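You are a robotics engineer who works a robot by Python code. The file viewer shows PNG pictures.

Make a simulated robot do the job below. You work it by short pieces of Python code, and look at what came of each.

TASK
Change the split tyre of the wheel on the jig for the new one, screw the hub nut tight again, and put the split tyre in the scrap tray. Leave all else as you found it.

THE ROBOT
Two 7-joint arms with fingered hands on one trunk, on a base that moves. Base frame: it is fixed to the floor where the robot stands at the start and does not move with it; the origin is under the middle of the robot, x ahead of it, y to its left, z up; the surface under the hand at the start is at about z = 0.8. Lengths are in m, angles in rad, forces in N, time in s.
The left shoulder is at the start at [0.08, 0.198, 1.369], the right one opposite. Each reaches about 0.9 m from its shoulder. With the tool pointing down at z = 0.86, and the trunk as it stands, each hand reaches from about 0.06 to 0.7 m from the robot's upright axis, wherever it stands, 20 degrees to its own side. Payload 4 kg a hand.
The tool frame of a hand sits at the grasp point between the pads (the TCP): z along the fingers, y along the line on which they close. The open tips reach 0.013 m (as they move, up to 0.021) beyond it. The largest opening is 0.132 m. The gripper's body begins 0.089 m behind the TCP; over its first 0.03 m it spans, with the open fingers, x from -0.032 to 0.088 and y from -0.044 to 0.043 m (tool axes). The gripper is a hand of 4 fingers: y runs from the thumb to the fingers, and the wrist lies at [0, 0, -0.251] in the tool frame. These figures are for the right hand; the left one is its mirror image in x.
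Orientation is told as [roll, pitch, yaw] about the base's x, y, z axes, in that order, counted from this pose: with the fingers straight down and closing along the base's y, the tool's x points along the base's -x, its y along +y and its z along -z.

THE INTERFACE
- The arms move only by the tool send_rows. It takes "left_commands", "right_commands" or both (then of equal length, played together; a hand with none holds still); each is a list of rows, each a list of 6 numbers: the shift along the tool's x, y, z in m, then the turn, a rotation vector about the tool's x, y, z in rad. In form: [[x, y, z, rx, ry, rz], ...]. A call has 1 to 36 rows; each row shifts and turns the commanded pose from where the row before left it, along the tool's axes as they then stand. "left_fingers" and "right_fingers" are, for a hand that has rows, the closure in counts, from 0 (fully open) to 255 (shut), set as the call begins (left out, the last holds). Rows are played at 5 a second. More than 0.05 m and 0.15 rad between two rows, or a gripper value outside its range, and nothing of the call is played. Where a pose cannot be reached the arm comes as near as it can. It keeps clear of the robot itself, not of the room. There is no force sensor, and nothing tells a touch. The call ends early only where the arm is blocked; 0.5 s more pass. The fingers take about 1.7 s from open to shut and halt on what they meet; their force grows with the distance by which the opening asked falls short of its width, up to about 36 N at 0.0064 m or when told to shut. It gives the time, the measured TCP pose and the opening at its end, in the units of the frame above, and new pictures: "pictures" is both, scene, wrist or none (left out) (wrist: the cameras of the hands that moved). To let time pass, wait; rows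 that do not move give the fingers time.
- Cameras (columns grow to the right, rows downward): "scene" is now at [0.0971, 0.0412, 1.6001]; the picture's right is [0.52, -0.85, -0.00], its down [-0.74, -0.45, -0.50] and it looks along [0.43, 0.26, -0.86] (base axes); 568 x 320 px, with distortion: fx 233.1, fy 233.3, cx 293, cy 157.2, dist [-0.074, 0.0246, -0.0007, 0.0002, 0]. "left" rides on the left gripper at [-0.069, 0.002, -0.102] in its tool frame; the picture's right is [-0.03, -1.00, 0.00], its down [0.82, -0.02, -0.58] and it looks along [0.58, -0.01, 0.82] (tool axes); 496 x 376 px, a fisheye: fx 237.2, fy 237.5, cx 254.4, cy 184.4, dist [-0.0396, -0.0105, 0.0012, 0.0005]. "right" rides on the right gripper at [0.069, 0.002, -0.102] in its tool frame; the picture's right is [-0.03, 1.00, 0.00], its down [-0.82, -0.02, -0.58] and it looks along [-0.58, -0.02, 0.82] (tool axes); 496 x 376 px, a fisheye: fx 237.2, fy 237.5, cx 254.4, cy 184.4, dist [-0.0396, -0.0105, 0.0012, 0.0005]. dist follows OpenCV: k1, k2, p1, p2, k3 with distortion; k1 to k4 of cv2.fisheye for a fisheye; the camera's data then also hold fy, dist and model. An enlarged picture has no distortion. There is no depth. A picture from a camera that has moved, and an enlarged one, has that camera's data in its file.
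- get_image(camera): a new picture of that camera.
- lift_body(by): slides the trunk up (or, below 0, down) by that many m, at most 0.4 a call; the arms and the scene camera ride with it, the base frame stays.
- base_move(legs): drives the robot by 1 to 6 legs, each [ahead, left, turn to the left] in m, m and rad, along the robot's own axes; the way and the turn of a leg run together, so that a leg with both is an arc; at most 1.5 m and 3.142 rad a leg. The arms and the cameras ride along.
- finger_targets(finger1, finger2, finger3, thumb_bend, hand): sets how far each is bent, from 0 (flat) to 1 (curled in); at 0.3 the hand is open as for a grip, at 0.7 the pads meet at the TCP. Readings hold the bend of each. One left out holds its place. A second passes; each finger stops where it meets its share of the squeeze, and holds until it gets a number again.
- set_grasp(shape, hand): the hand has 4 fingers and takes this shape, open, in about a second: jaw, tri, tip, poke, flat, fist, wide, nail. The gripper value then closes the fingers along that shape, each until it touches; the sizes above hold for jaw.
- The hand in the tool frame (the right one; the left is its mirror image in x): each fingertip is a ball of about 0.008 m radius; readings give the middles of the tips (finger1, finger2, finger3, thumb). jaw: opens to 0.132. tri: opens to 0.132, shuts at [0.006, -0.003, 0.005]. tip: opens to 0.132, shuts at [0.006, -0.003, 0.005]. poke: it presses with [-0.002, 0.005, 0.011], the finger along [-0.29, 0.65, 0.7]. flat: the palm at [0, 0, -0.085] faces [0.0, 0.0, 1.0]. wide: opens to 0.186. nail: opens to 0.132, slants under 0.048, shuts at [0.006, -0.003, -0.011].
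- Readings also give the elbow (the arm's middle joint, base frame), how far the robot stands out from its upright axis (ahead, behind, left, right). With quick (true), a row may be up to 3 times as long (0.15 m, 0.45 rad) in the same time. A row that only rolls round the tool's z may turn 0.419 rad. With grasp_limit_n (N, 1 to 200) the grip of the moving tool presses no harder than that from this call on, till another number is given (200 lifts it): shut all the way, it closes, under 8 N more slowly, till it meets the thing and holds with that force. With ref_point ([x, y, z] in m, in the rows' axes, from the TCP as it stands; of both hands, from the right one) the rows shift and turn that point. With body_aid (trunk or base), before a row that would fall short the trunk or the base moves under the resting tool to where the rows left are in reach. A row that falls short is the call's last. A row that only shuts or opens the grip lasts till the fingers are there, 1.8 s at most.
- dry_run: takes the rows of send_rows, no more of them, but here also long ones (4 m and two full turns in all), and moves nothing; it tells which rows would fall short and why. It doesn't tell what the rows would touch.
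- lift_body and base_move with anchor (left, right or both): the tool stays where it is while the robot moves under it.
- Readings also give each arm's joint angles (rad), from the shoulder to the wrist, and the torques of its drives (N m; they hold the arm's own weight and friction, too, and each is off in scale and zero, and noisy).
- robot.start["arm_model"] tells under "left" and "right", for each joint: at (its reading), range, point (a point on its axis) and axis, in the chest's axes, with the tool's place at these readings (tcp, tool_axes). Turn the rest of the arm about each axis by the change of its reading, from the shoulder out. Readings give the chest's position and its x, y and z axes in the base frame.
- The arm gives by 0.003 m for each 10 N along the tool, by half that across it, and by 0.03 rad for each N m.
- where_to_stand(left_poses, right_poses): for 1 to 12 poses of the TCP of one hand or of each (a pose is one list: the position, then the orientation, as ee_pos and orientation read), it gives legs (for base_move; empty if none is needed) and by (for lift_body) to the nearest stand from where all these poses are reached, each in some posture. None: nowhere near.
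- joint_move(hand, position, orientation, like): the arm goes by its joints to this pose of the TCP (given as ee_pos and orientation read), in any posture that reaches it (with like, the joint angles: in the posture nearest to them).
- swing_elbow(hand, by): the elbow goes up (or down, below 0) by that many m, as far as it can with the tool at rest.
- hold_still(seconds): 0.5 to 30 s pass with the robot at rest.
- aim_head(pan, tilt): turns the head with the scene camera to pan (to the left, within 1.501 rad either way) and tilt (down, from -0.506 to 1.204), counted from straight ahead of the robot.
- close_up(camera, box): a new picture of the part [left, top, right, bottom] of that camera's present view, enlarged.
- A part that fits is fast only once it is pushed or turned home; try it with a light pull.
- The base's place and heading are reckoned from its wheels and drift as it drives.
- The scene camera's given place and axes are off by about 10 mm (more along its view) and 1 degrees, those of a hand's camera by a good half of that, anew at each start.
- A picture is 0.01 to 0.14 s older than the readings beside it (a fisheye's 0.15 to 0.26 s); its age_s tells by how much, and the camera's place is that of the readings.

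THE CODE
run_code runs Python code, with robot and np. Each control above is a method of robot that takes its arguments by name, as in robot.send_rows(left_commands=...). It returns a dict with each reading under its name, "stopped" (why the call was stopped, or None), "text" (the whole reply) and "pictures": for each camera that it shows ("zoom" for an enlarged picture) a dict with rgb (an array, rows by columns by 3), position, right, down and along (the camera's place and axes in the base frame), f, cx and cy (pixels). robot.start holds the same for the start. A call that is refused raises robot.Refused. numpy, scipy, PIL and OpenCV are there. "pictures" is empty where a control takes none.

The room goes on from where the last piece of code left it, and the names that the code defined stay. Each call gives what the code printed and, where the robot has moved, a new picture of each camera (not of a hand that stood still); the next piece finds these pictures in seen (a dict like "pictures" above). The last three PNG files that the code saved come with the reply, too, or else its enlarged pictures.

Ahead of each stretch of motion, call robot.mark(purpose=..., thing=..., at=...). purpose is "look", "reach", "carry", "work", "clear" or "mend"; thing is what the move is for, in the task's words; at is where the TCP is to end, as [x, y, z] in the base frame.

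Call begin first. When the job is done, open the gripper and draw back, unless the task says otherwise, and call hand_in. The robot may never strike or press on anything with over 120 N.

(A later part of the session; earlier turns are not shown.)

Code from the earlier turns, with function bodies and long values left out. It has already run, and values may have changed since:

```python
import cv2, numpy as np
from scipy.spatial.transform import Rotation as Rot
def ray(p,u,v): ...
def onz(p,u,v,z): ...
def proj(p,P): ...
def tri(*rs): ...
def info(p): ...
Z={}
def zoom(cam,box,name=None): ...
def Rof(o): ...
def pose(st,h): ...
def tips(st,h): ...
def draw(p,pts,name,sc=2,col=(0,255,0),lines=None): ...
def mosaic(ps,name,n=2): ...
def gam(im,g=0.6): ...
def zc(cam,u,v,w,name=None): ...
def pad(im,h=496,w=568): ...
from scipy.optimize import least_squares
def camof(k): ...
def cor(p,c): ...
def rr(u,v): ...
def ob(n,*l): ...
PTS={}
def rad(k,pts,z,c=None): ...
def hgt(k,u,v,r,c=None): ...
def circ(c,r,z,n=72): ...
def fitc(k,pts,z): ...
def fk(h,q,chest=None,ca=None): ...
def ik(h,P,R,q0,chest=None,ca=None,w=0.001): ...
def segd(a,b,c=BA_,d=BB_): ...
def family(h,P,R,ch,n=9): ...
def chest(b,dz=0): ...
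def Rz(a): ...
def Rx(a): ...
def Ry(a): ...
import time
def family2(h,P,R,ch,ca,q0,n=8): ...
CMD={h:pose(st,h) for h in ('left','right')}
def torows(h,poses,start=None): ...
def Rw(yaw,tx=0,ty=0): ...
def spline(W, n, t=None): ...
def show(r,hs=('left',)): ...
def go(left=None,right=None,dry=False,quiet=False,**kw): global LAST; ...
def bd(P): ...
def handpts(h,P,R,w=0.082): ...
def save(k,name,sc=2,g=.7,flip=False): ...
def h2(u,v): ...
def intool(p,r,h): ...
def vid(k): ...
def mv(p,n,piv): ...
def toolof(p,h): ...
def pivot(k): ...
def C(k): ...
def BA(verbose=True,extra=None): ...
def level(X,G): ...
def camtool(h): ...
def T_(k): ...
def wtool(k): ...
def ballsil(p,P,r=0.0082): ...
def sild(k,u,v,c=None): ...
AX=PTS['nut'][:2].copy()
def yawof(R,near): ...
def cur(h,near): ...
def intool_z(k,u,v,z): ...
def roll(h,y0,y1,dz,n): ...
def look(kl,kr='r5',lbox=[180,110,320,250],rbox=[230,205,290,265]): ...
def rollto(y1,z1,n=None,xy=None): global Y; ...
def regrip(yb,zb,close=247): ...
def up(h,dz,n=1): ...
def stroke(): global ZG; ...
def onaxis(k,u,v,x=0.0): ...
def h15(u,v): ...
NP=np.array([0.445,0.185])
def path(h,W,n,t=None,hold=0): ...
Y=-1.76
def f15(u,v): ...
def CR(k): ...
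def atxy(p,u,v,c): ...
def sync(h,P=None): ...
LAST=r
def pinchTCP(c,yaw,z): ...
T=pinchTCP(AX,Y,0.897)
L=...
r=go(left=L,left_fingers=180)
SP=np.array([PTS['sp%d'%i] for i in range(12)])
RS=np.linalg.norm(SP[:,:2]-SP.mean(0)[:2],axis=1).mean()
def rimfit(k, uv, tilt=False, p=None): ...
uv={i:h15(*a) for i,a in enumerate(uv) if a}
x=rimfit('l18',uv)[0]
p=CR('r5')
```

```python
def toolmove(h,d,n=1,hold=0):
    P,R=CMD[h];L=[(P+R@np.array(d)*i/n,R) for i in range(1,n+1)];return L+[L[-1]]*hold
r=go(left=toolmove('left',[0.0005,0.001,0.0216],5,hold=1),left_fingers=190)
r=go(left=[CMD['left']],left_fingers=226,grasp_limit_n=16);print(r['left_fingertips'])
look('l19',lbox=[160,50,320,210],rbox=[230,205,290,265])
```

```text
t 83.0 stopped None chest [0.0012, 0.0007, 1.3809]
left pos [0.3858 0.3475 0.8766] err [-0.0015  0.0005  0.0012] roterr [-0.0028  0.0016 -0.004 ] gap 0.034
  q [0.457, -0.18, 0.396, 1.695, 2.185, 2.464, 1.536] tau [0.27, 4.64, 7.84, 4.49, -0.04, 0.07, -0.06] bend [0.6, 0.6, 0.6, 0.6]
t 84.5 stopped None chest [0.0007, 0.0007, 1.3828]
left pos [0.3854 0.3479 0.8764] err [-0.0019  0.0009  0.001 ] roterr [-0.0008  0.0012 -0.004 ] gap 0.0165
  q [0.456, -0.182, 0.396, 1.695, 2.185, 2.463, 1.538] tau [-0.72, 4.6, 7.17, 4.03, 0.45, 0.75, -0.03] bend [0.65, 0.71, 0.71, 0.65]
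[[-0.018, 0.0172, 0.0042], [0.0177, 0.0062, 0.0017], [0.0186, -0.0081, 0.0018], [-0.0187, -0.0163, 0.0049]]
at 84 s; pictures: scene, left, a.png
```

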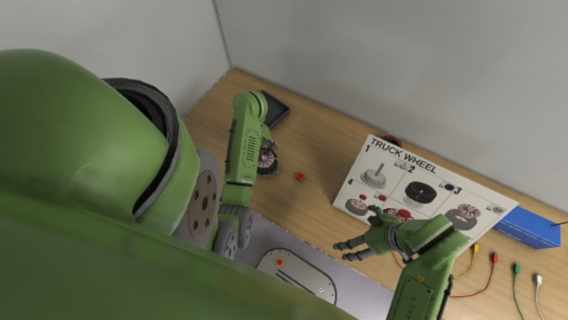

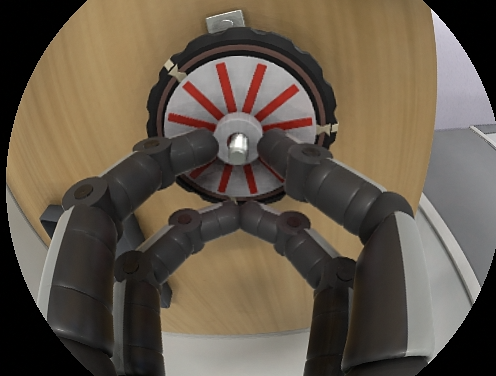

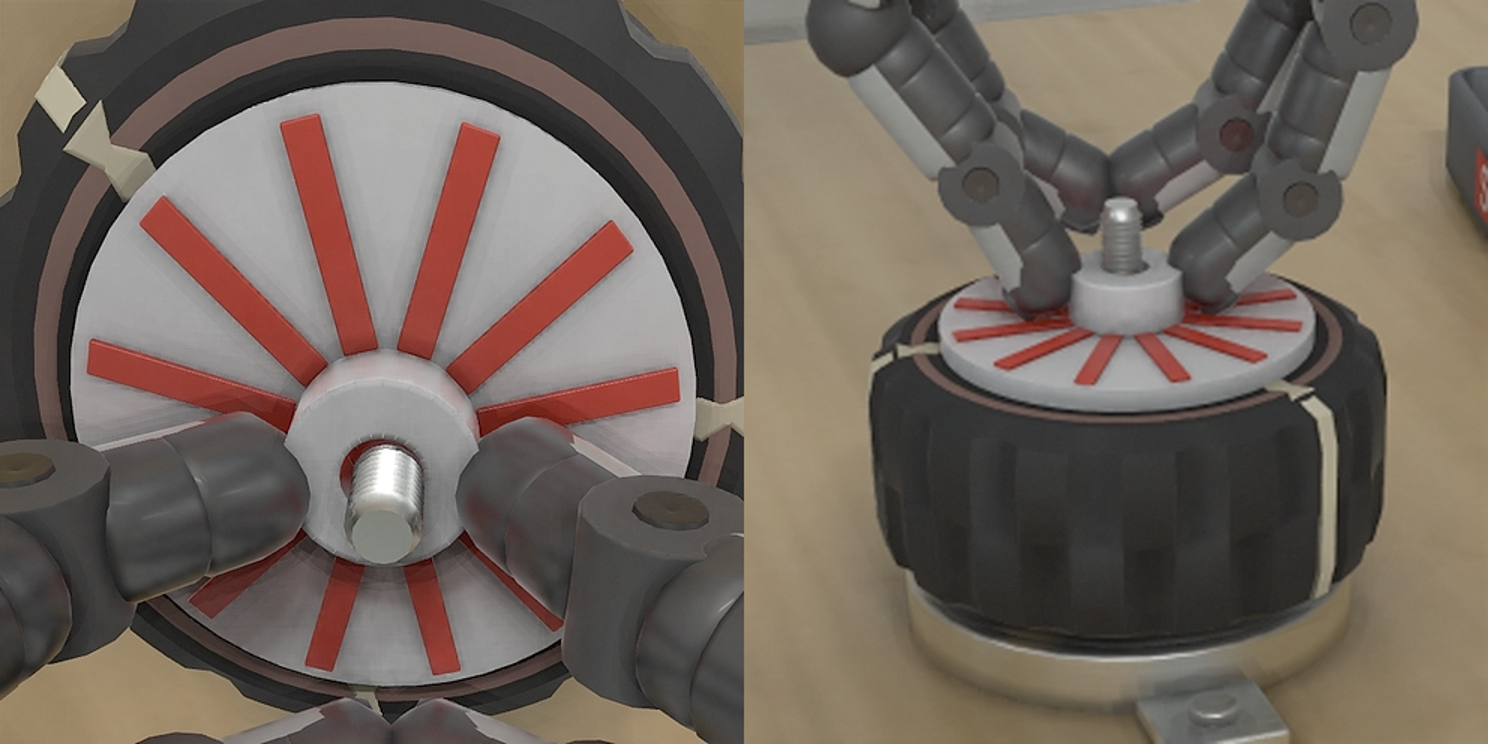

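```python
RIMT=pinchTCP([0.51,0.275],Y,0.84)
robot.mark(purpose='carry',thing='outer rim',at=[float(v) for v in RIMT])
RIMGRIP=CMD['left']
r=go(left=toolmove('left',[0,0,-0.012],4,hold=1));print(r['left_fingertips'])
look('l20',lbox=[160,50,320,210],rbox=[230,205,290,265])
```

```text
t 86.0 stopped None chest [0.0011, 0.0003, 1.3828]
left pos [0.3863 0.3479 0.8869] err [-0.001   0.0009 -0.0005] roterr [-0.0008  0.0012 -0.004 ] gap 0.0164
  q [0.457, -0.192, 0.433, 1.695, 2.142, 2.519, 1.494] tau [0.07, 5.21, 8.06, 5.13, 0.19, 0.2, -0.07] bend [0.65, 0.72, 0.71, 0.65]
[[-0.0183, 0.0171, 0.0047], [0.0185, 0.0066, 0.0009], [0.0178, -0.0076, 0.0006], [-0.0179, -0.0159, 0.0043]]
at 86 s; pictures: scene, left, a.png
```

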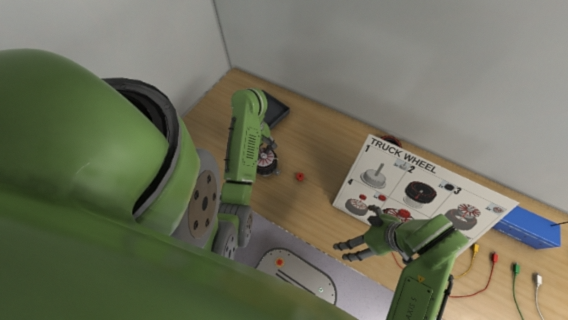

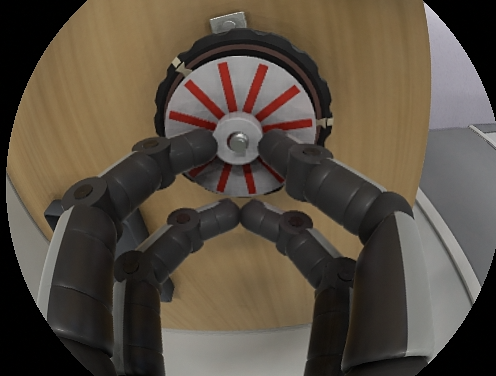

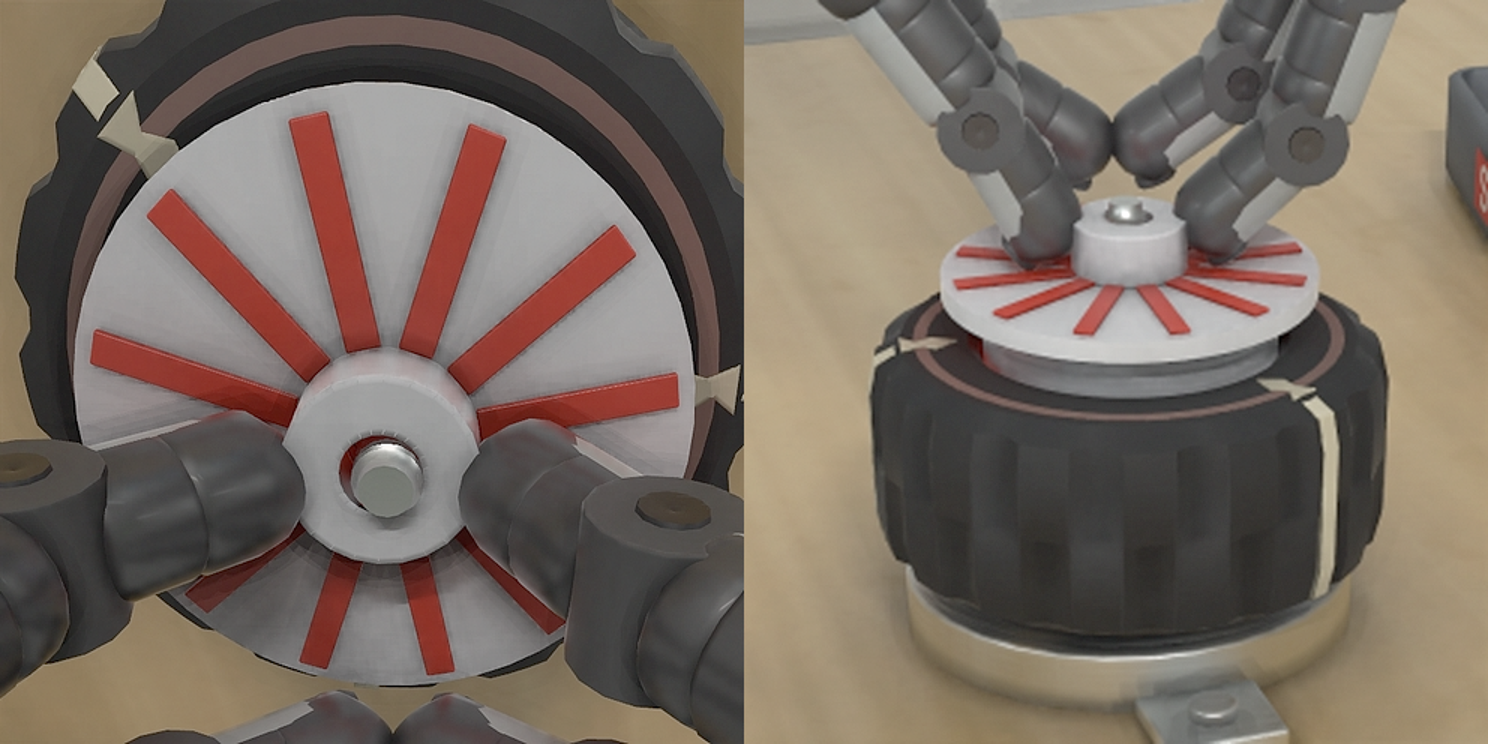

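```python
P,R=CMD['left']
L=[(P+R@np.array([0,-0.0008,-dz]),R) for dz in (0.006,0.014,0.023,0.032,0.041,0.05)]
r=go(left=L);print(r['left_fingertips'])
look('l21',lbox=[160,50,320,210],rbox=[220,215,300,295])
```

```text
t 87.7 stopped None chest [0.0018, 0.0012, 1.3802]
left pos [0.3849 0.3475 0.9358] err [-0.0016  0.0003 -0.0016] roterr [-0.0012 -0.0008 -0.004 ] gap 0.0158
  q [0.459, -0.297, 0.714, 1.63, 1.901, 2.803, 1.25] tau [-0.3, 4.94, 8.64, 4.35, 0.0, 0.11, -0.02] bend [0.64, 0.68, 0.68, 0.66]
[[-0.0183, 0.0171, 0.0047], [0.0178, 0.0121, 0.0043], [0.0171, -0.0127, 0.0037], [-0.0182, -0.0165, 0.0057]]
at 88 s; pictures: scene, left, a.png
```

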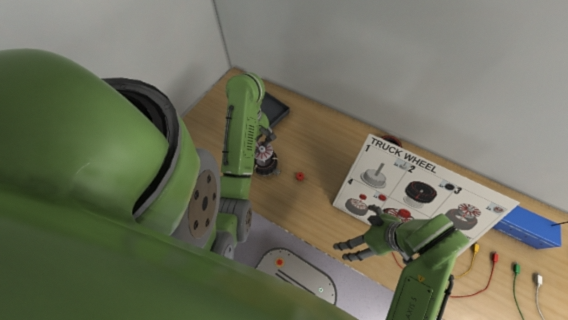

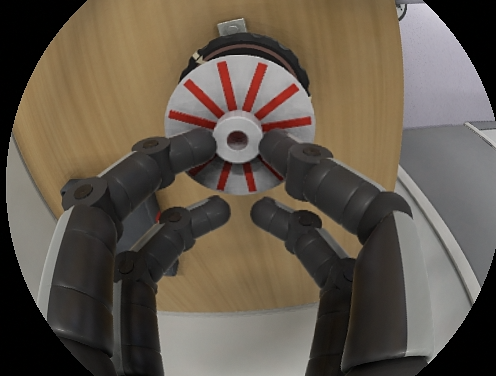

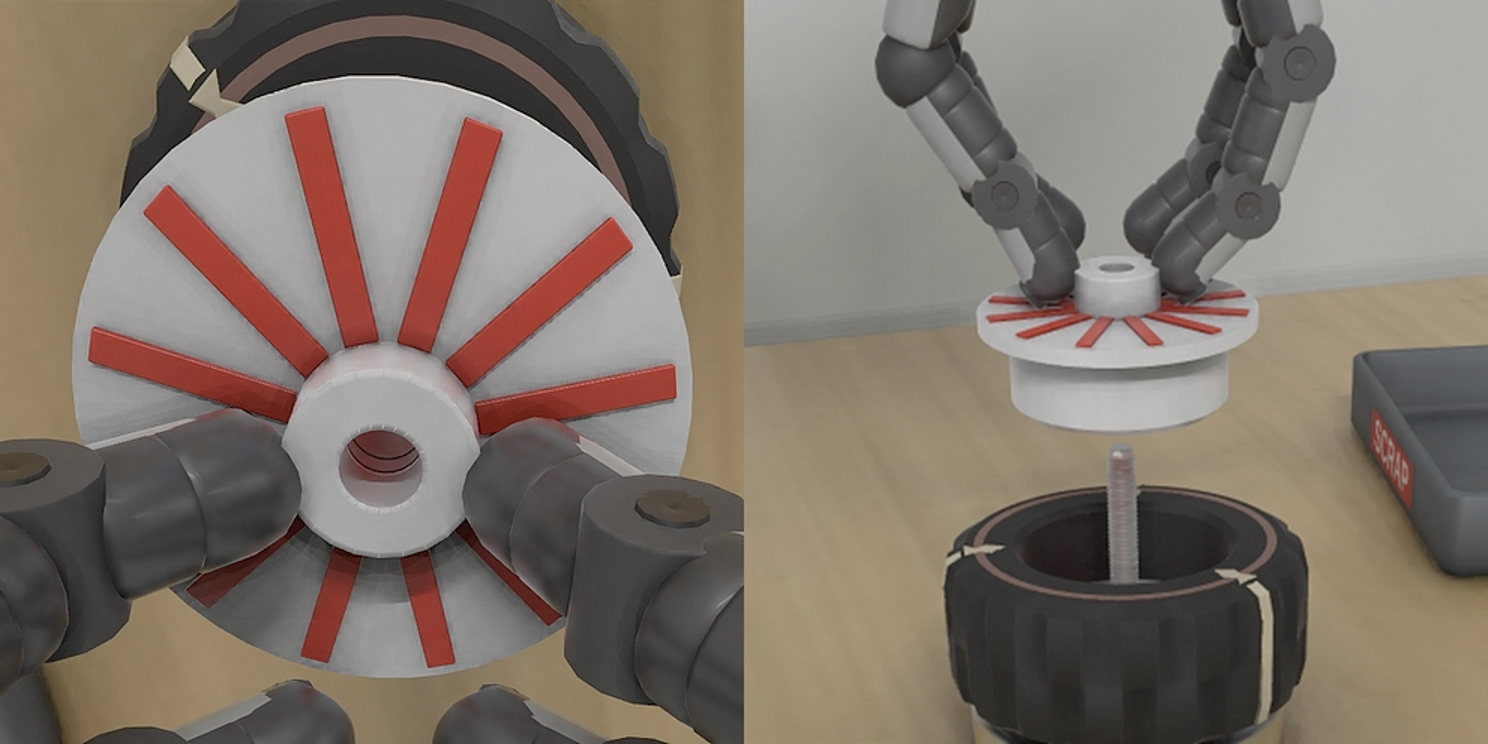

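```python
p=CR('r5')
def edge(p,u,v,c,r_):
    o,d=ray(p,u,v);t=(np.array(c)-o[:2])@d[:2]/(d[:2]@d[:2])-r_/np.linalg.norm(d[:2]);return o+t*d
zs={n:edge(p,*f15(*a),AX,r_)[2] for n,a,r_ in [('boss top',(1117,276),0.011),('disc top',(1117,352),0.036),('disc bot',(1117,366),0.036),('hub bot',(1119,432),0.028),('stud',(1121,447),0),('tyre ring',(1125,598),0.0396)]}
print(zs)
print('hub r',[np.linalg.norm(atxy(p,*f15(u,390),AX)[:2]-AX) for u in (1011,1228)],'bore r',[np.linalg.norm(atxy(p,*f15(u,543),AX)[:2]-AX) for u in (1012,1240)])
uv=[(485,124),(622,229),(676,381),None,None,(441,666),(314,661),(196,600),None,(91,343),(155,198),(305,110)]
uv={i:h15(*a) for i,a in enumerate(uv) if a}
print(rimfit('l21',uv,True))
```

```text
{'boss top': np.float64(0.9328753588063937), 'disc top': np.float64(0.9212708758720856), 'disc bot': np.float64(0.9179508004304018), 'hub bot': np.float64(0.8993842818740798), 'stud': np.float64(0.8864758590662768), 'tyre ring': np.float64(0.8602084613294383)}
hub r [np.float64(0.02686922723251398), np.float64(0.029716049210987153)] bore r [np.float64(0.02910359116329147), np.float64(0.03307497904881272)]
(array([-0.0209,  0.0006,  0.0146,  3.4391, -0.0049,  0.0228]), np.float64(0.43760837341878495))
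at 88 s; pictures: none, as the robot has not moved
```

```python
CMD['left']=(CMD['left'][0]+[-0.0012,0.0004,-0.0008],CMD['left'][1])
c=cur('left',Y);T=pinchTCP([0.51,0.265],Y,0.8395)
L=path('left',[c,[0.42,0.33,0.94,Y],[0.485,0.297,0.915,Y],[T[0],T[1],0.865,Y],[*T,Y]],14,t=[0,2.5,6.5,10.5,14.5],hold=2)
r=go(left=L);print(r['left_fingertips'])
look('l22',lbox=[160,50,320,210],rbox=[160,170,240,250])
```

```text
t 91.5 stopped None chest [0.0023, -0.0004, 1.376]
left pos [0.5145 0.2824 0.8398] err [ 0.0011 -0.0003  0.0003] roterr [-0.0008  0.0012 -0.004 ] gap 0.0154
  q [0.194, 0.173, 0.272, 1.293, 2.388, 2.162, 2.002] tau [0.0, 7.69, 9.0, 4.94, 0.09, 0.02, 0.0] bend [0.65, 0.68, 0.67, 0.66]
[[-0.0183, 0.0171, 0.0047], [0.0178, 0.0121, 0.0043], [0.0171, -0.0127, 0.0037], [-0.0187, -0.0164, 0.0063]]
at 92 s; pictures: scene, left, a.png
```

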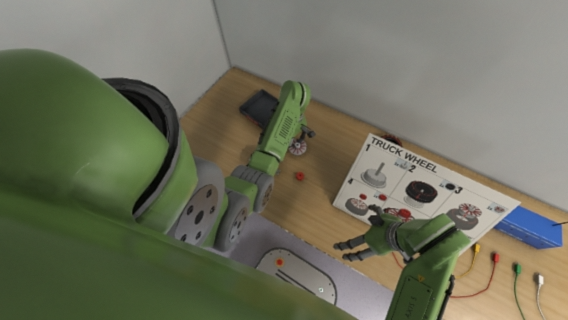

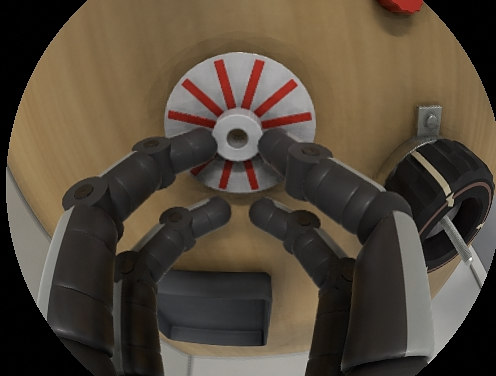

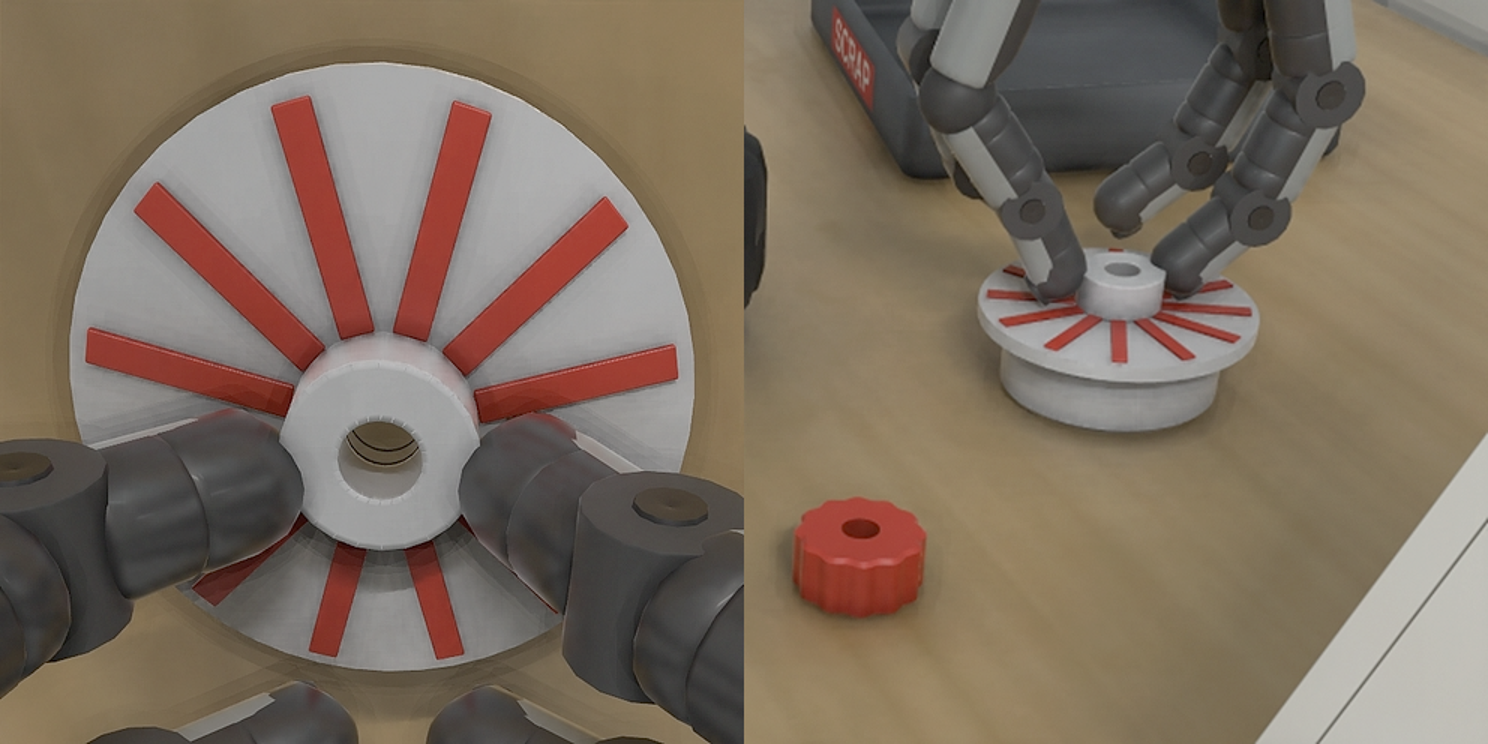

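```python
r=go(left=up('left',-0.0016,1)*2)
robot.mark(purpose='clear',thing='outer rim',at=[float(T[0]),float(T[1]),0.87])
r=go(left=[CMD['left']]+up('left',0.002,2)+up('left',0.002,1),left_fingers=170);print(r['left_fingertips'])
look('l23',lbox=[160,50,320,210],rbox=[160,170,240,250])
```

```text
t 92.4 stopped None chest [0.002, -0.0004, 1.3761]
left pos [0.5145 0.2822 0.8393] err [ 0.0011 -0.0005  0.0014] roterr [-0.0028  0.0016 -0.004 ] gap 0.016
  q [0.194, 0.175, 0.271, 1.292, 2.391, 2.159, 2.004] tau [0.11, 8.09, 8.22, 4.32, 0.19, -0.04, 0.05] bend [0.64, 0.67, 0.67, 0.66]
t 94.5 stopped None chest [0.0023, -0.0004, 1.376]
left pos [0.5141 0.2826 0.84  ] err [ 0.0007 -0.0001  0.0001] roterr [-0.0012 -0.0008 -0.004 ] gap 0.0436
  q [0.192, 0.173, 0.274, 1.295, 2.386, 2.166, 2.002] tau [0.27, 7.78, 9.16, 4.96, 0.01, 0.14, -0.04] bend [0.57, 0.57, 0.57, 0.57]
[[-0.018, 0.0298, 0.0049], [0.0186, 0.0307, 0.0047], [0.0178, -0.0299, 0.0047], [-0.0197, -0.0301, 0.0051]]
at 95 s; pictures: scene, left, a.png
```

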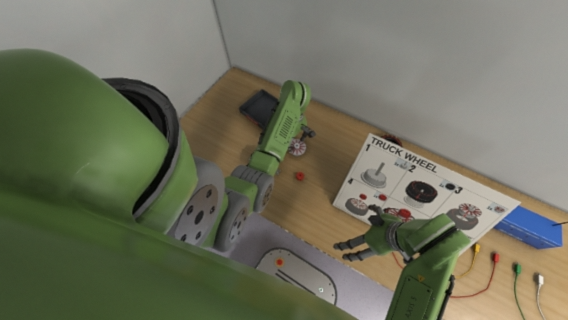

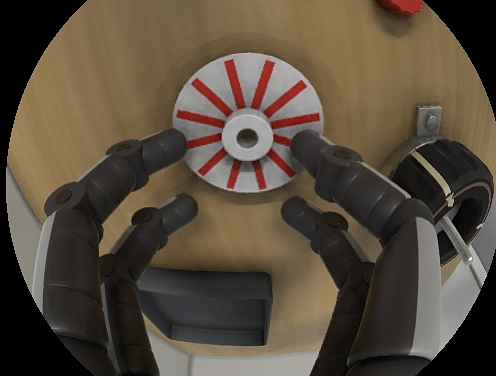

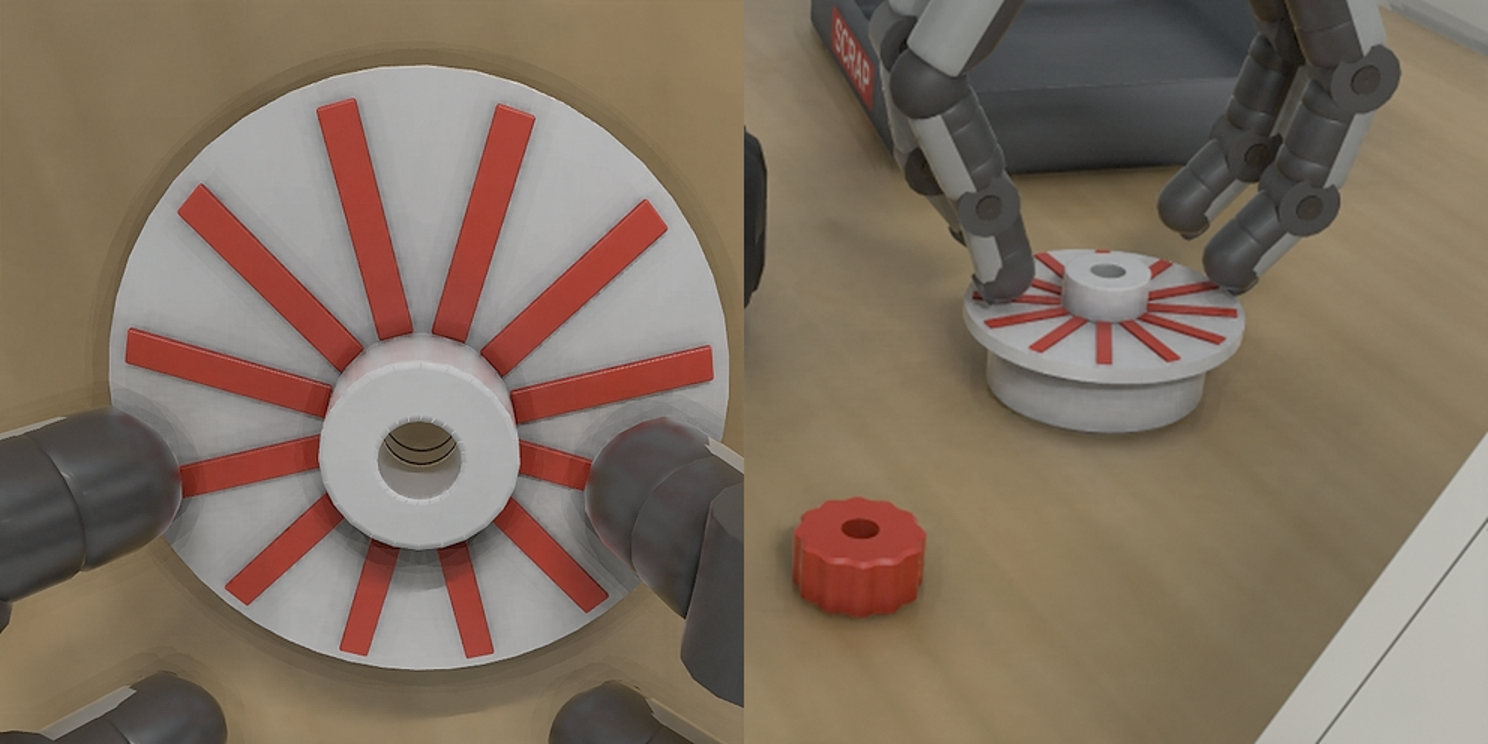

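```python
uv=[(517,108),(657,214),(712,362),None,(598,604),(479,656),(353,653),(235,596),None,(127,345),(190,197),(336,102)]
uv={i:h15(*a) for i,a in enumerate(uv) if a}
x,e=rimfit('l23',uv);P,R=pose(LAST,'left');RIM=P+R@x[:3];print('rim',RIM,x,e)
def edged(pts):
    # least distance of the forearm axis from the board
    s=np.linspace(0,1,25)[:,None];A=np.vstack([pts[3]+s*(pts[4]-pts[3]),pts[4]+s*(pts[5]-pts[4])]);return bd(A)
NT=np.array([0.699,-0.05])
t0=time.time()
for b,dz,tilt,taz in [((0.09,0.15,0),-0.15,25,90),((0.09,0.15,0),-0.22,25,90),((0.09,0.17,0),-0.22,20,100),((0.06,0.2,-0.3),-0.15,20,90),((0.06,0.2,-0.3),-0.22,20,90),((0.05,0.3,-0.7),-0.12,15,90),((0.05,0.3,-0.7),-0.18,15,90),((0.06,0.33,-1.0),-0.15,10,90)]:
    ch,ca=chest(b,dz);a=np.radians(taz);t=np.radians(tilt)
    out=[]
    for z in (0.826,0.89):
        R=Rw(a-np.pi,-t*np.sin(a),t*np.cos(a))
        F=family2('left',np.r_[NT,z],R,ch,ca,np.array([-.3,.8,.3,.9,2.5,2.3,1.5]),n=6)
        out.append([(round(float(q[2]),1),round(float(edged(fk('left',q,ch,ca)[2])),3),round(float(q[4]),2),round(float(q[6]),1)) for q in F])
    print(b,dz,tilt,*out,sep='\n    ')
print(time.time()-t0)
```

```text
rim [0.5065 0.2617 0.825 ] [-0.0219 -0.0035  0.015   3.4054] 0.49612810647281663
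(0.09, 0.15, 0)
    -0.15
    25
    []
    []
(0.09, 0.15, 0)
    -0.22
    25
    []
    [(-0.4, 0.095, 2.73, 3.0), (-0.0, 0.095, 2.73, 3.0)]
(0.09, 0.17, 0)
    -0.22
    20
    []
    []
(0.06, 0.2, -0.3)
    -0.15
    20
    []
    []
(0.06, 0.2, -0.3)
    -0.22
    20
    []
    [(-0.4, 0.087, 2.59, 3.0), (-0.0, 0.088, 2.58, 3.0)]
(0.05, 0.3, -0.7)
    -0.12
    15
    []
    []
(0.05, 0.3, -0.7)
    -0.18
    15
    []
    []
(0.06, 0.33, -1.0)
    -0.15
    10
    []
    [(-0.4, 0.074, 2.3, 2.9), (-0.0, 0.074, 2.3, 2.9), (0.4, 0.074, 2.38, 3.0)]
5.190469741821289
at 95 s; pictures: none, as the robot has not moved
```

```python
t0=time.time()
for b,dz,tilt,taz in [((0.09,0.15,0),-0.15,25,90),((0.09,0.15,0),-0.22,25,90),((0.09,0.15,0),-0.27,25,90),((0.09,0.17,0),-0.22,20,100),((0.07,0.2,-0.3),-0.15,20,90),((0.07,0.2,-0.3),-0.22,20,90),((0.06,0.3,-0.7),-0.12,15,90),((0.06,0.3,-0.7),-0.18,15,90),((0.06,0.33,-1.0),-0.15,10,90)]:
    ch,ca=chest(b,dz);a=np.radians(taz);t=np.radians(tilt)
    out=[]
    for z in (0.826,0.89):
        R=Rw(a-2*np.pi,-t*np.sin(a),t*np.cos(a))
        F=family2('left',np.r_[NT,z],R,ch,ca,np.array([-.3,.8,.3,.9,2.5,2.3,0]),n=6)
        out.append([(round(float(q[2]),1),round(float(edged(fk('left',q,ch,ca)[2])),3),round(float(q[4]),2),round(float(q[6]),1)) for q in F])
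    print(b,dz,tilt,*out,sep='\n    ')
print(time.time()-t0)
```

```text
(0.09, 0.15, 0)
    -0.15
    25
    []
    [(-0.4, 0.094, 2.85, -0.1), (-0.0, 0.094, 2.85, -0.1)]
(0.09, 0.15, 0)
    -0.22
    25
    [(-0.4, 0.107, 2.84, -0.1), (-0.0, 0.107, 2.84, -0.1)]
    [(-0.4, 0.095, 2.73, -0.2), (-0.0, 0.095, 2.73, -0.2), (0.4, 0.093, 2.79, -0.1)]
(0.09, 0.15, 0)
    -0.27
    25
    [(-0.4, 0.113, 2.76, -0.2), (-0.0, 0.113, 2.75, -0.2), (0.4, 0.109, 2.81, -0.1)]
    [(-0.4, 0.097, 2.65, -0.2), (-0.0, 0.097, 2.65, -0.2), (0.4, 0.095, 2.72, -0.2)]
(0.09, 0.17, 0)
    -0.22
    20
    [(-0.4, 0.087, 2.74, 0.1), (-0.0, 0.087, 2.74, 0.1), (0.4, 0.083, 2.8, 0.2)]
    [(-0.4, 0.077, 2.64, 0.1), (-0.0, 0.077, 2.63, 0.1), (0.4, 0.078, 2.7, 0.1)]
(0.07, 0.2, -0.3)
    -0.15
    20
    [(-0.4, 0.093, 2.81, -0.0), (-0.0, 0.094, 2.81, -0.0), (0.4, 0.09, 2.86, 0.0)]
    [(-0.4, 0.088, 2.69, -0.1), (-0.0, 0.088, 2.69, -0.1), (0.4, 0.089, 2.74, -0.0)]
(0.07, 0.2, -0.3)
    -0.22
    20
    [(-0.4, 0.103, 2.68, -0.1), (-0.0, 0.104, 2.68, -0.1), (0.4, 0.1, 2.73, -0.1), (0.8, 0.09, 2.86, 0.0)]
    [(-0.4, 0.09, 2.55, -0.2), (-0.0, 0.09, 2.54, -0.2), (0.4, 0.088, 2.61, -0.1), (0.8, 0.09, 2.76, -0.0)]
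(0.06, 0.3, -0.7)
    -0.12
    15
    [(-0.4, 0.09, 2.75, 0.1), (-0.0, 0.09, 2.75, 0.1), (0.4, 0.088, 2.81, 0.2)]
    [(-0.4, 0.09, 2.62, 0.0), (-0.0, 0.09, 2.61, 0.0), (0.4, 0.093, 2.67, 0.1), (0.8, 0.108, 2.82, 0.2)]
(0.06, 0.3, -0.7)
    -0.18
    15
    [(-0.4, 0.097, 2.63, 0.0), (-0.0, 0.097, 2.62, 0.0), (0.4, 0.093, 2.68, 0.1), (0.8, 0.088, 2.82, 0.2)]
    [(-0.4, 0.088, 2.48, -0.1), (-0.0, 0.088, 2.48, -0.1), (0.4, 0.089, 2.55, -0.0), (0.8, 0.095, 2.7, 0.1)]
(0.06, 0.33, -1.0)
    -0.15
    10
    [(-0.4, 0.085, 2.49, -0.0), (-0.0, 0.085, 2.49, -0.0), (0.4, 0.081, 2.55, 0.0), (0.8, 0.074, 2.67, 0.1)]
    [(-0.4, 0.074, 2.3, -0.2), (-0.0, 0.074, 2.3, -0.2), (0.4, 0.074, 2.38, -0.1), (0.8, 0.078, 2.52, -0.0)]
4.782411336898804
at 95 s; pictures: none, as the robot has not moved
```

```python
zoom('right',[290,0,420,150],'rz');save('rz','a.png',flip=True,g=.6)
p=robot.get_image(camera='right')['pictures']['right'];Z['rfull']=p;save('rfull','b.png',flip=True,g=.7)
p=robot.get_image(camera='scene')['pictures']['scene'];Z['sfull']=p;save('sfull','c.png',g=.7)
```

```text
at 95 s; pictures: a.png, b.png, c.png
```

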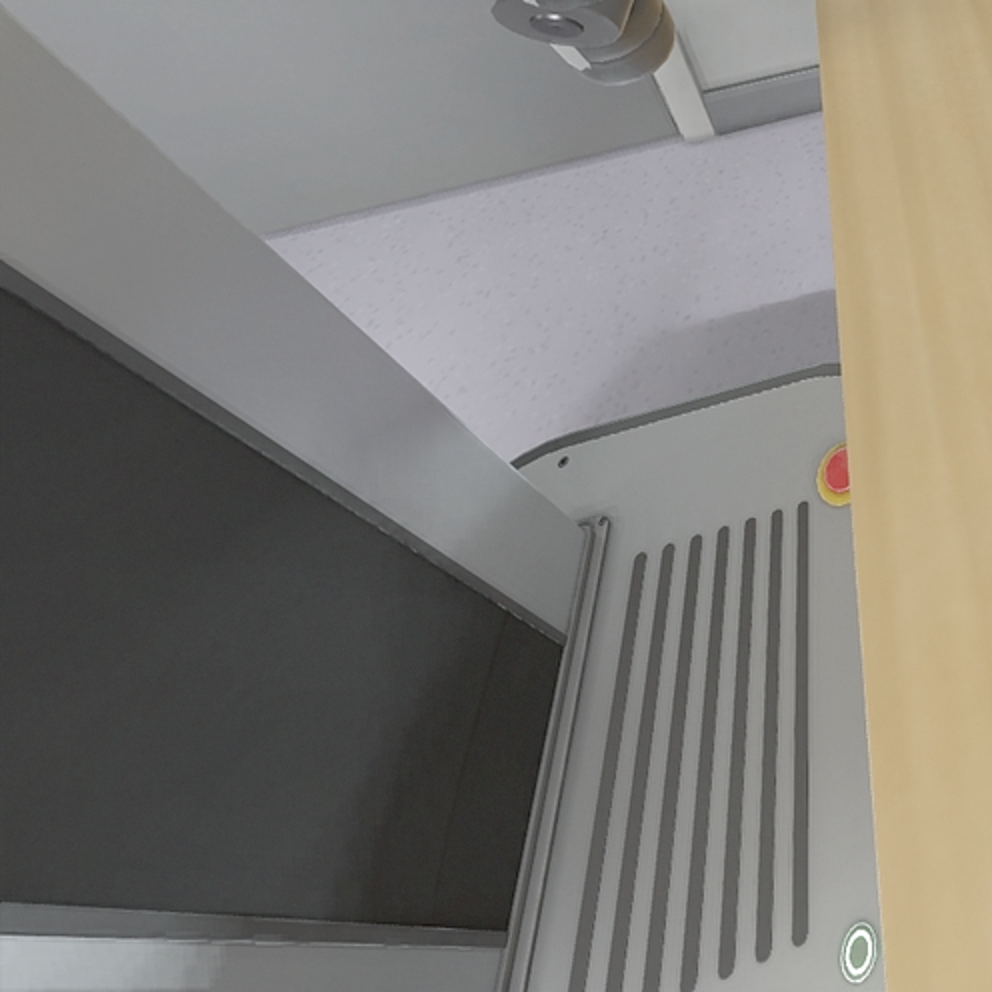

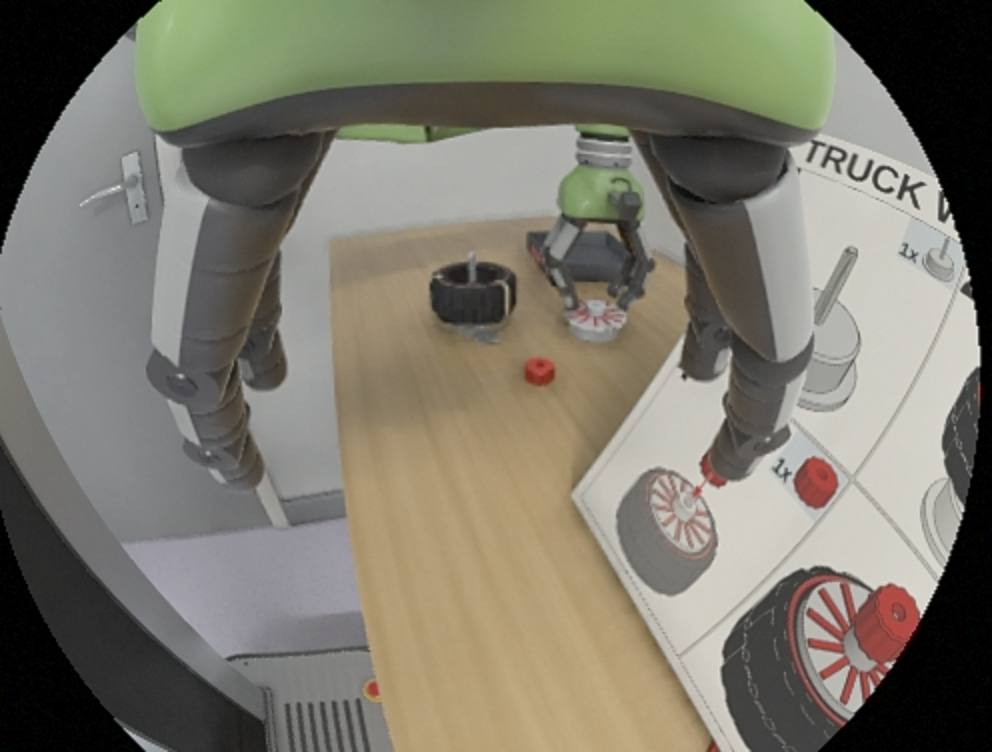

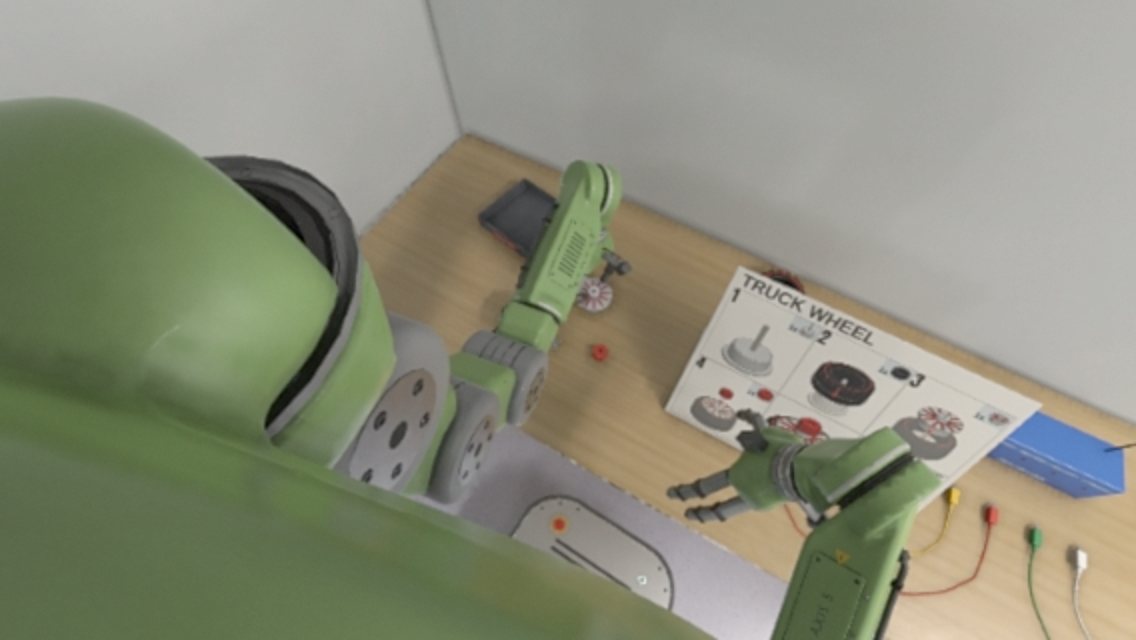

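```python
B,e=tri(ray(C('s_u'),*h2(469,342)),ray(C('rz'),*rr(842,473)));print('button',B,e)
B2,e=tri(ray(C('s_u'),*h2(667,479)),ray(C('rz'),*rr(858,952)));print('lamp',B2,e)
zb=B2[2]
print([onz(C('s_u'),*h2(*a),zb)[:2] for a in [(355,372),(400,295),(470,270),(520,285),(690,395),(735,450),(746,520)]])
print('column',[onz(C('rz'),*rr(*a),zb)[:2] for a in [(582,525),(565,645),(505,935),(512,465),(835,365)]])
print('wall/door',[onz(C('rz'),*rr(*a),0)[:2] for a in [(270,236),(690,140),(820,110)]])
```

```text
button [0.1441 0.1273 0.2571] [0.0006174637394993008, 0.0006174637394992661]
lamp [ 0.1438 -0.1255  0.259 ] [0.0018235438623240019, 0.001823543862324026]
[array([0.0517, 0.218 ]), array([0.1432, 0.221 ]), array([0.2078, 0.1675]), array([0.2245, 0.1096]), array([ 0.2269, -0.1105]), array([ 0.2052, -0.177 ]), array([ 0.1532, -0.2159])]
column [array([-0.0717,  0.1491]), array([-0.0665,  0.0725]), array([-0.0687, -0.06  ]), array([-0.1439,  0.2129]), array([0.1416, 0.219 ])]
wall/door [array([-0.7366,  0.7645]), array([-0.1305,  0.7749]), array([0.0875, 0.7793])]
at 95 s; pictures: none, as the robot has not moved
```

```python
robot.mark(purpose='reach',thing='split tyre',at=[float(AX[0]),float(AX[1]),0.848])
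c=cur('left',Y)
L=path('left',[c,[c[0]-0.004,c[1]+0.002,0.868,-1.95],[0.45,0.305,0.91,-2.65],[*AX,0.915,-3.3]],12,t=[0,2.5,7.5,12],hold=1)
r=go(left=L,left_fingers=60);Y=-3.3
r=robot.set_grasp(shape='jaw',hand='left');LAST=r;show(r)
look('l24',lbox=[150,40,340,230],rbox=[225,205,295,275])
```

```text
t 97.5 stopped None chest [-0.0007, 0.0017, 1.3706]
left pos [0.3794 0.3287 0.9176] err [-0.0034 -0.0003  0.0026] roterr [ 0.001  -0.0062 -0.0032] gap 0.0994
  q [0.412, -0.473, 0.932, 1.501, 2.114, 2.557, -0.033] tau [-0.44, 4.51, 9.1, 4.31, 0.0, 0.02, -0.01] bend [0.39, 0.4, 0.4, 0.41]
t 98.4 stopped None chest [0.0011, 0.0003, 1.3709]
left pos [0.3802 0.3292 0.9177] err [-0.0026  0.0002  0.0027] roterr [ 0.0026 -0.0024  0.0018] gap 0.1316
  q [0.41, -0.471, 0.934, 1.497, 2.108, 2.559, -0.03] tau [0.23, 4.1, 8.74, 4.66, -0.01, -0.04, 0.0] bend [0.3, 0.3, 0.29, 0.31]
at 98 s; pictures: scene, left, a.png
```

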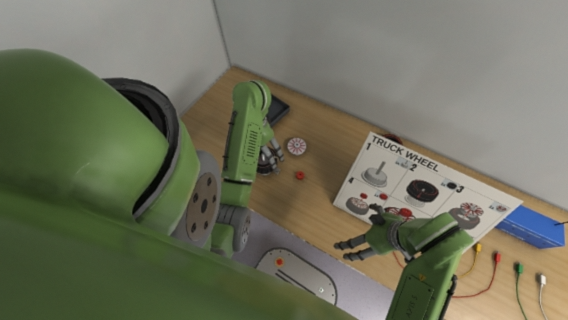

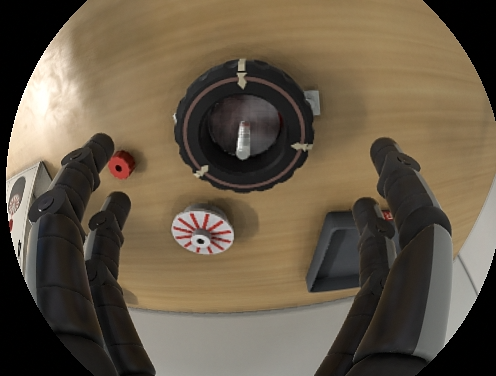

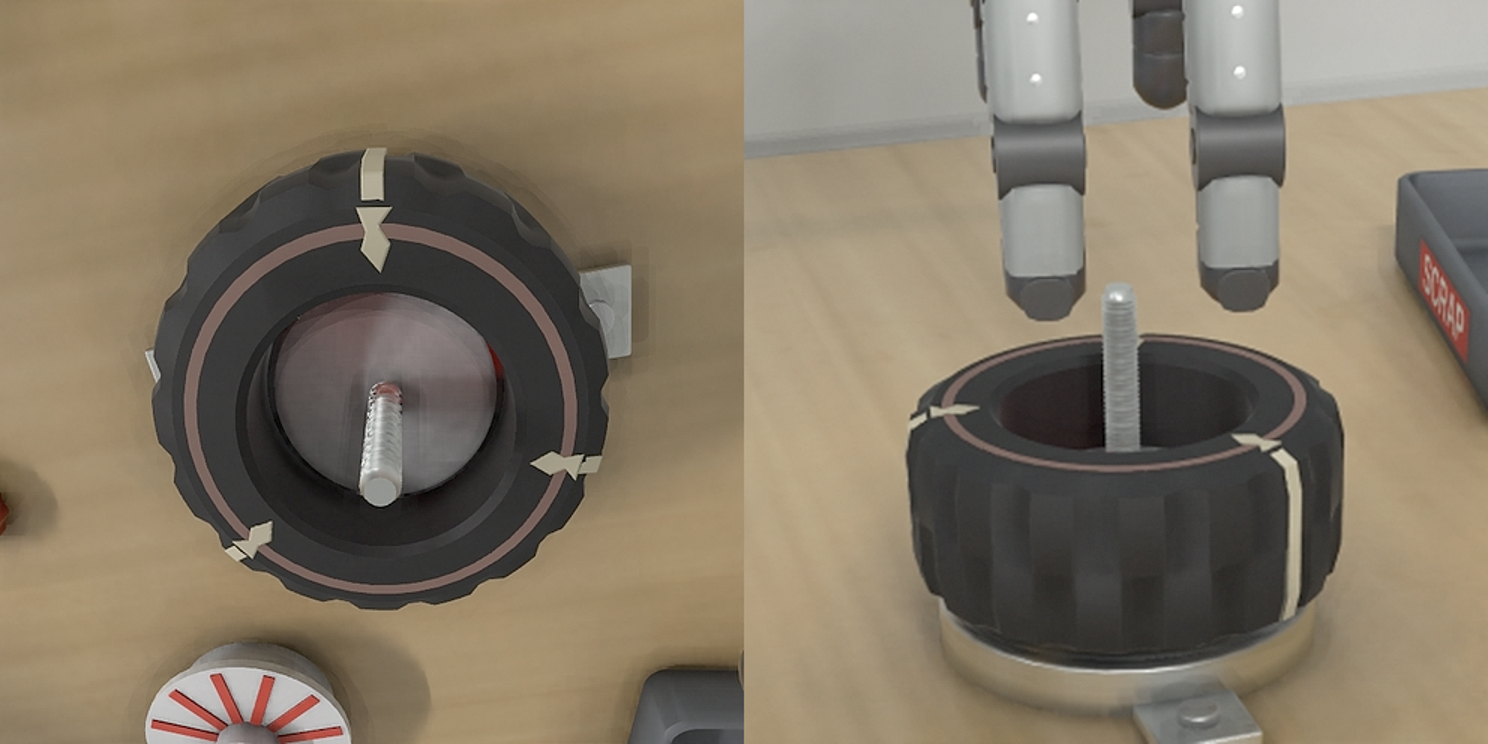

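```python
def circfit(p,pts,r_,x0=(0,0,0.05),tilt=False):
    D=np.array([ray(p,u,v)[1] for u,v in pts]);o=p['position']
    def f(x):
        n=np.array([x[3],x[4],1.]) if tilt else np.array([0,0,1.])
        t=((x[:3]-o)@n)/(D@n);return np.linalg.norm(o+t[:,None]*D-x[:3],axis=1)-r_
    s=least_squares(f,list(x0)+([0,0] if tilt else []));return s.x,np.sqrt(np.mean(s.fun**2))
pts=[h15(*a) for a in [(410,233),(500,268),(555,340),(570,410),(545,505),(480,565),(390,587),(290,567),(215,495),(191,400),(215,310),(290,247)]]
x,e=circfit(T_('l24'),pts,0.0396);print(x,e)
print('stud',intool_z('l24',*h15(380,491),x[2]-0.0265))
P,R=pose(LAST,'left');print(P+R@x)
CMD['left']=(np.array([0.3805,0.329,0.9173]),CMD['left'][1])
r=go(left=toolmove('left',[x[0],x[1],x[2]+0.0095],7,hold=1),left_fingers=25)
r=go(left=[CMD['left']],left_fingers=255,grasp_limit_n=20);print(r['left_fingertips'])
look('l25',lbox=[120,30,360,270],rbox=[225,205,295,275])
```

```text
[-0.0004 -0.0003  0.0565] 0.00029916552193256997
stud [-0.0013 -0.001   0.03  ]
[0.38   0.3297 0.8612]
t 100.4 stopped None chest [0.0012, 0.0004, 1.3709]
left pos [0.3825 0.3304 0.8481] err [ 0.0023  0.001  -0.0032] roterr [ 0.001  -0.0002  0.0018] gap 0.1176
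  q [0.407, -0.368, 0.667, 1.508, 2.321, 2.267, 0.185] tau [-0.02, 3.82, 8.54, 5.07, 0.05, -0.15, 0.01] bend [0.34, 0.34, 0.34, 0.34]
t 102.1 stopped None chest [0.0011, 0.0003, 1.3709]
left pos [0.3823 0.3301 0.8481] err [ 0.0021  0.0007 -0.0032] roterr [ 0.0007 -0.0021  0.0018] gap 0.0868
  q [0.407, -0.368, 0.665, 1.508, 2.321, 2.265, 0.187] tau [0.24, 4.49, 8.59, 4.91, -0.05, -0.21, -0.04] bend [0.45, 0.45, 0.43, 0.43]
[[-0.0183, 0.0481, 0.0052], [0.0181, 0.0497, 0.0046], [0.0178, -0.0531, 0.0058], [-0.0185, -0.0541, 0.0043]]
at 102 s; pictures: scene, left, a.png
```

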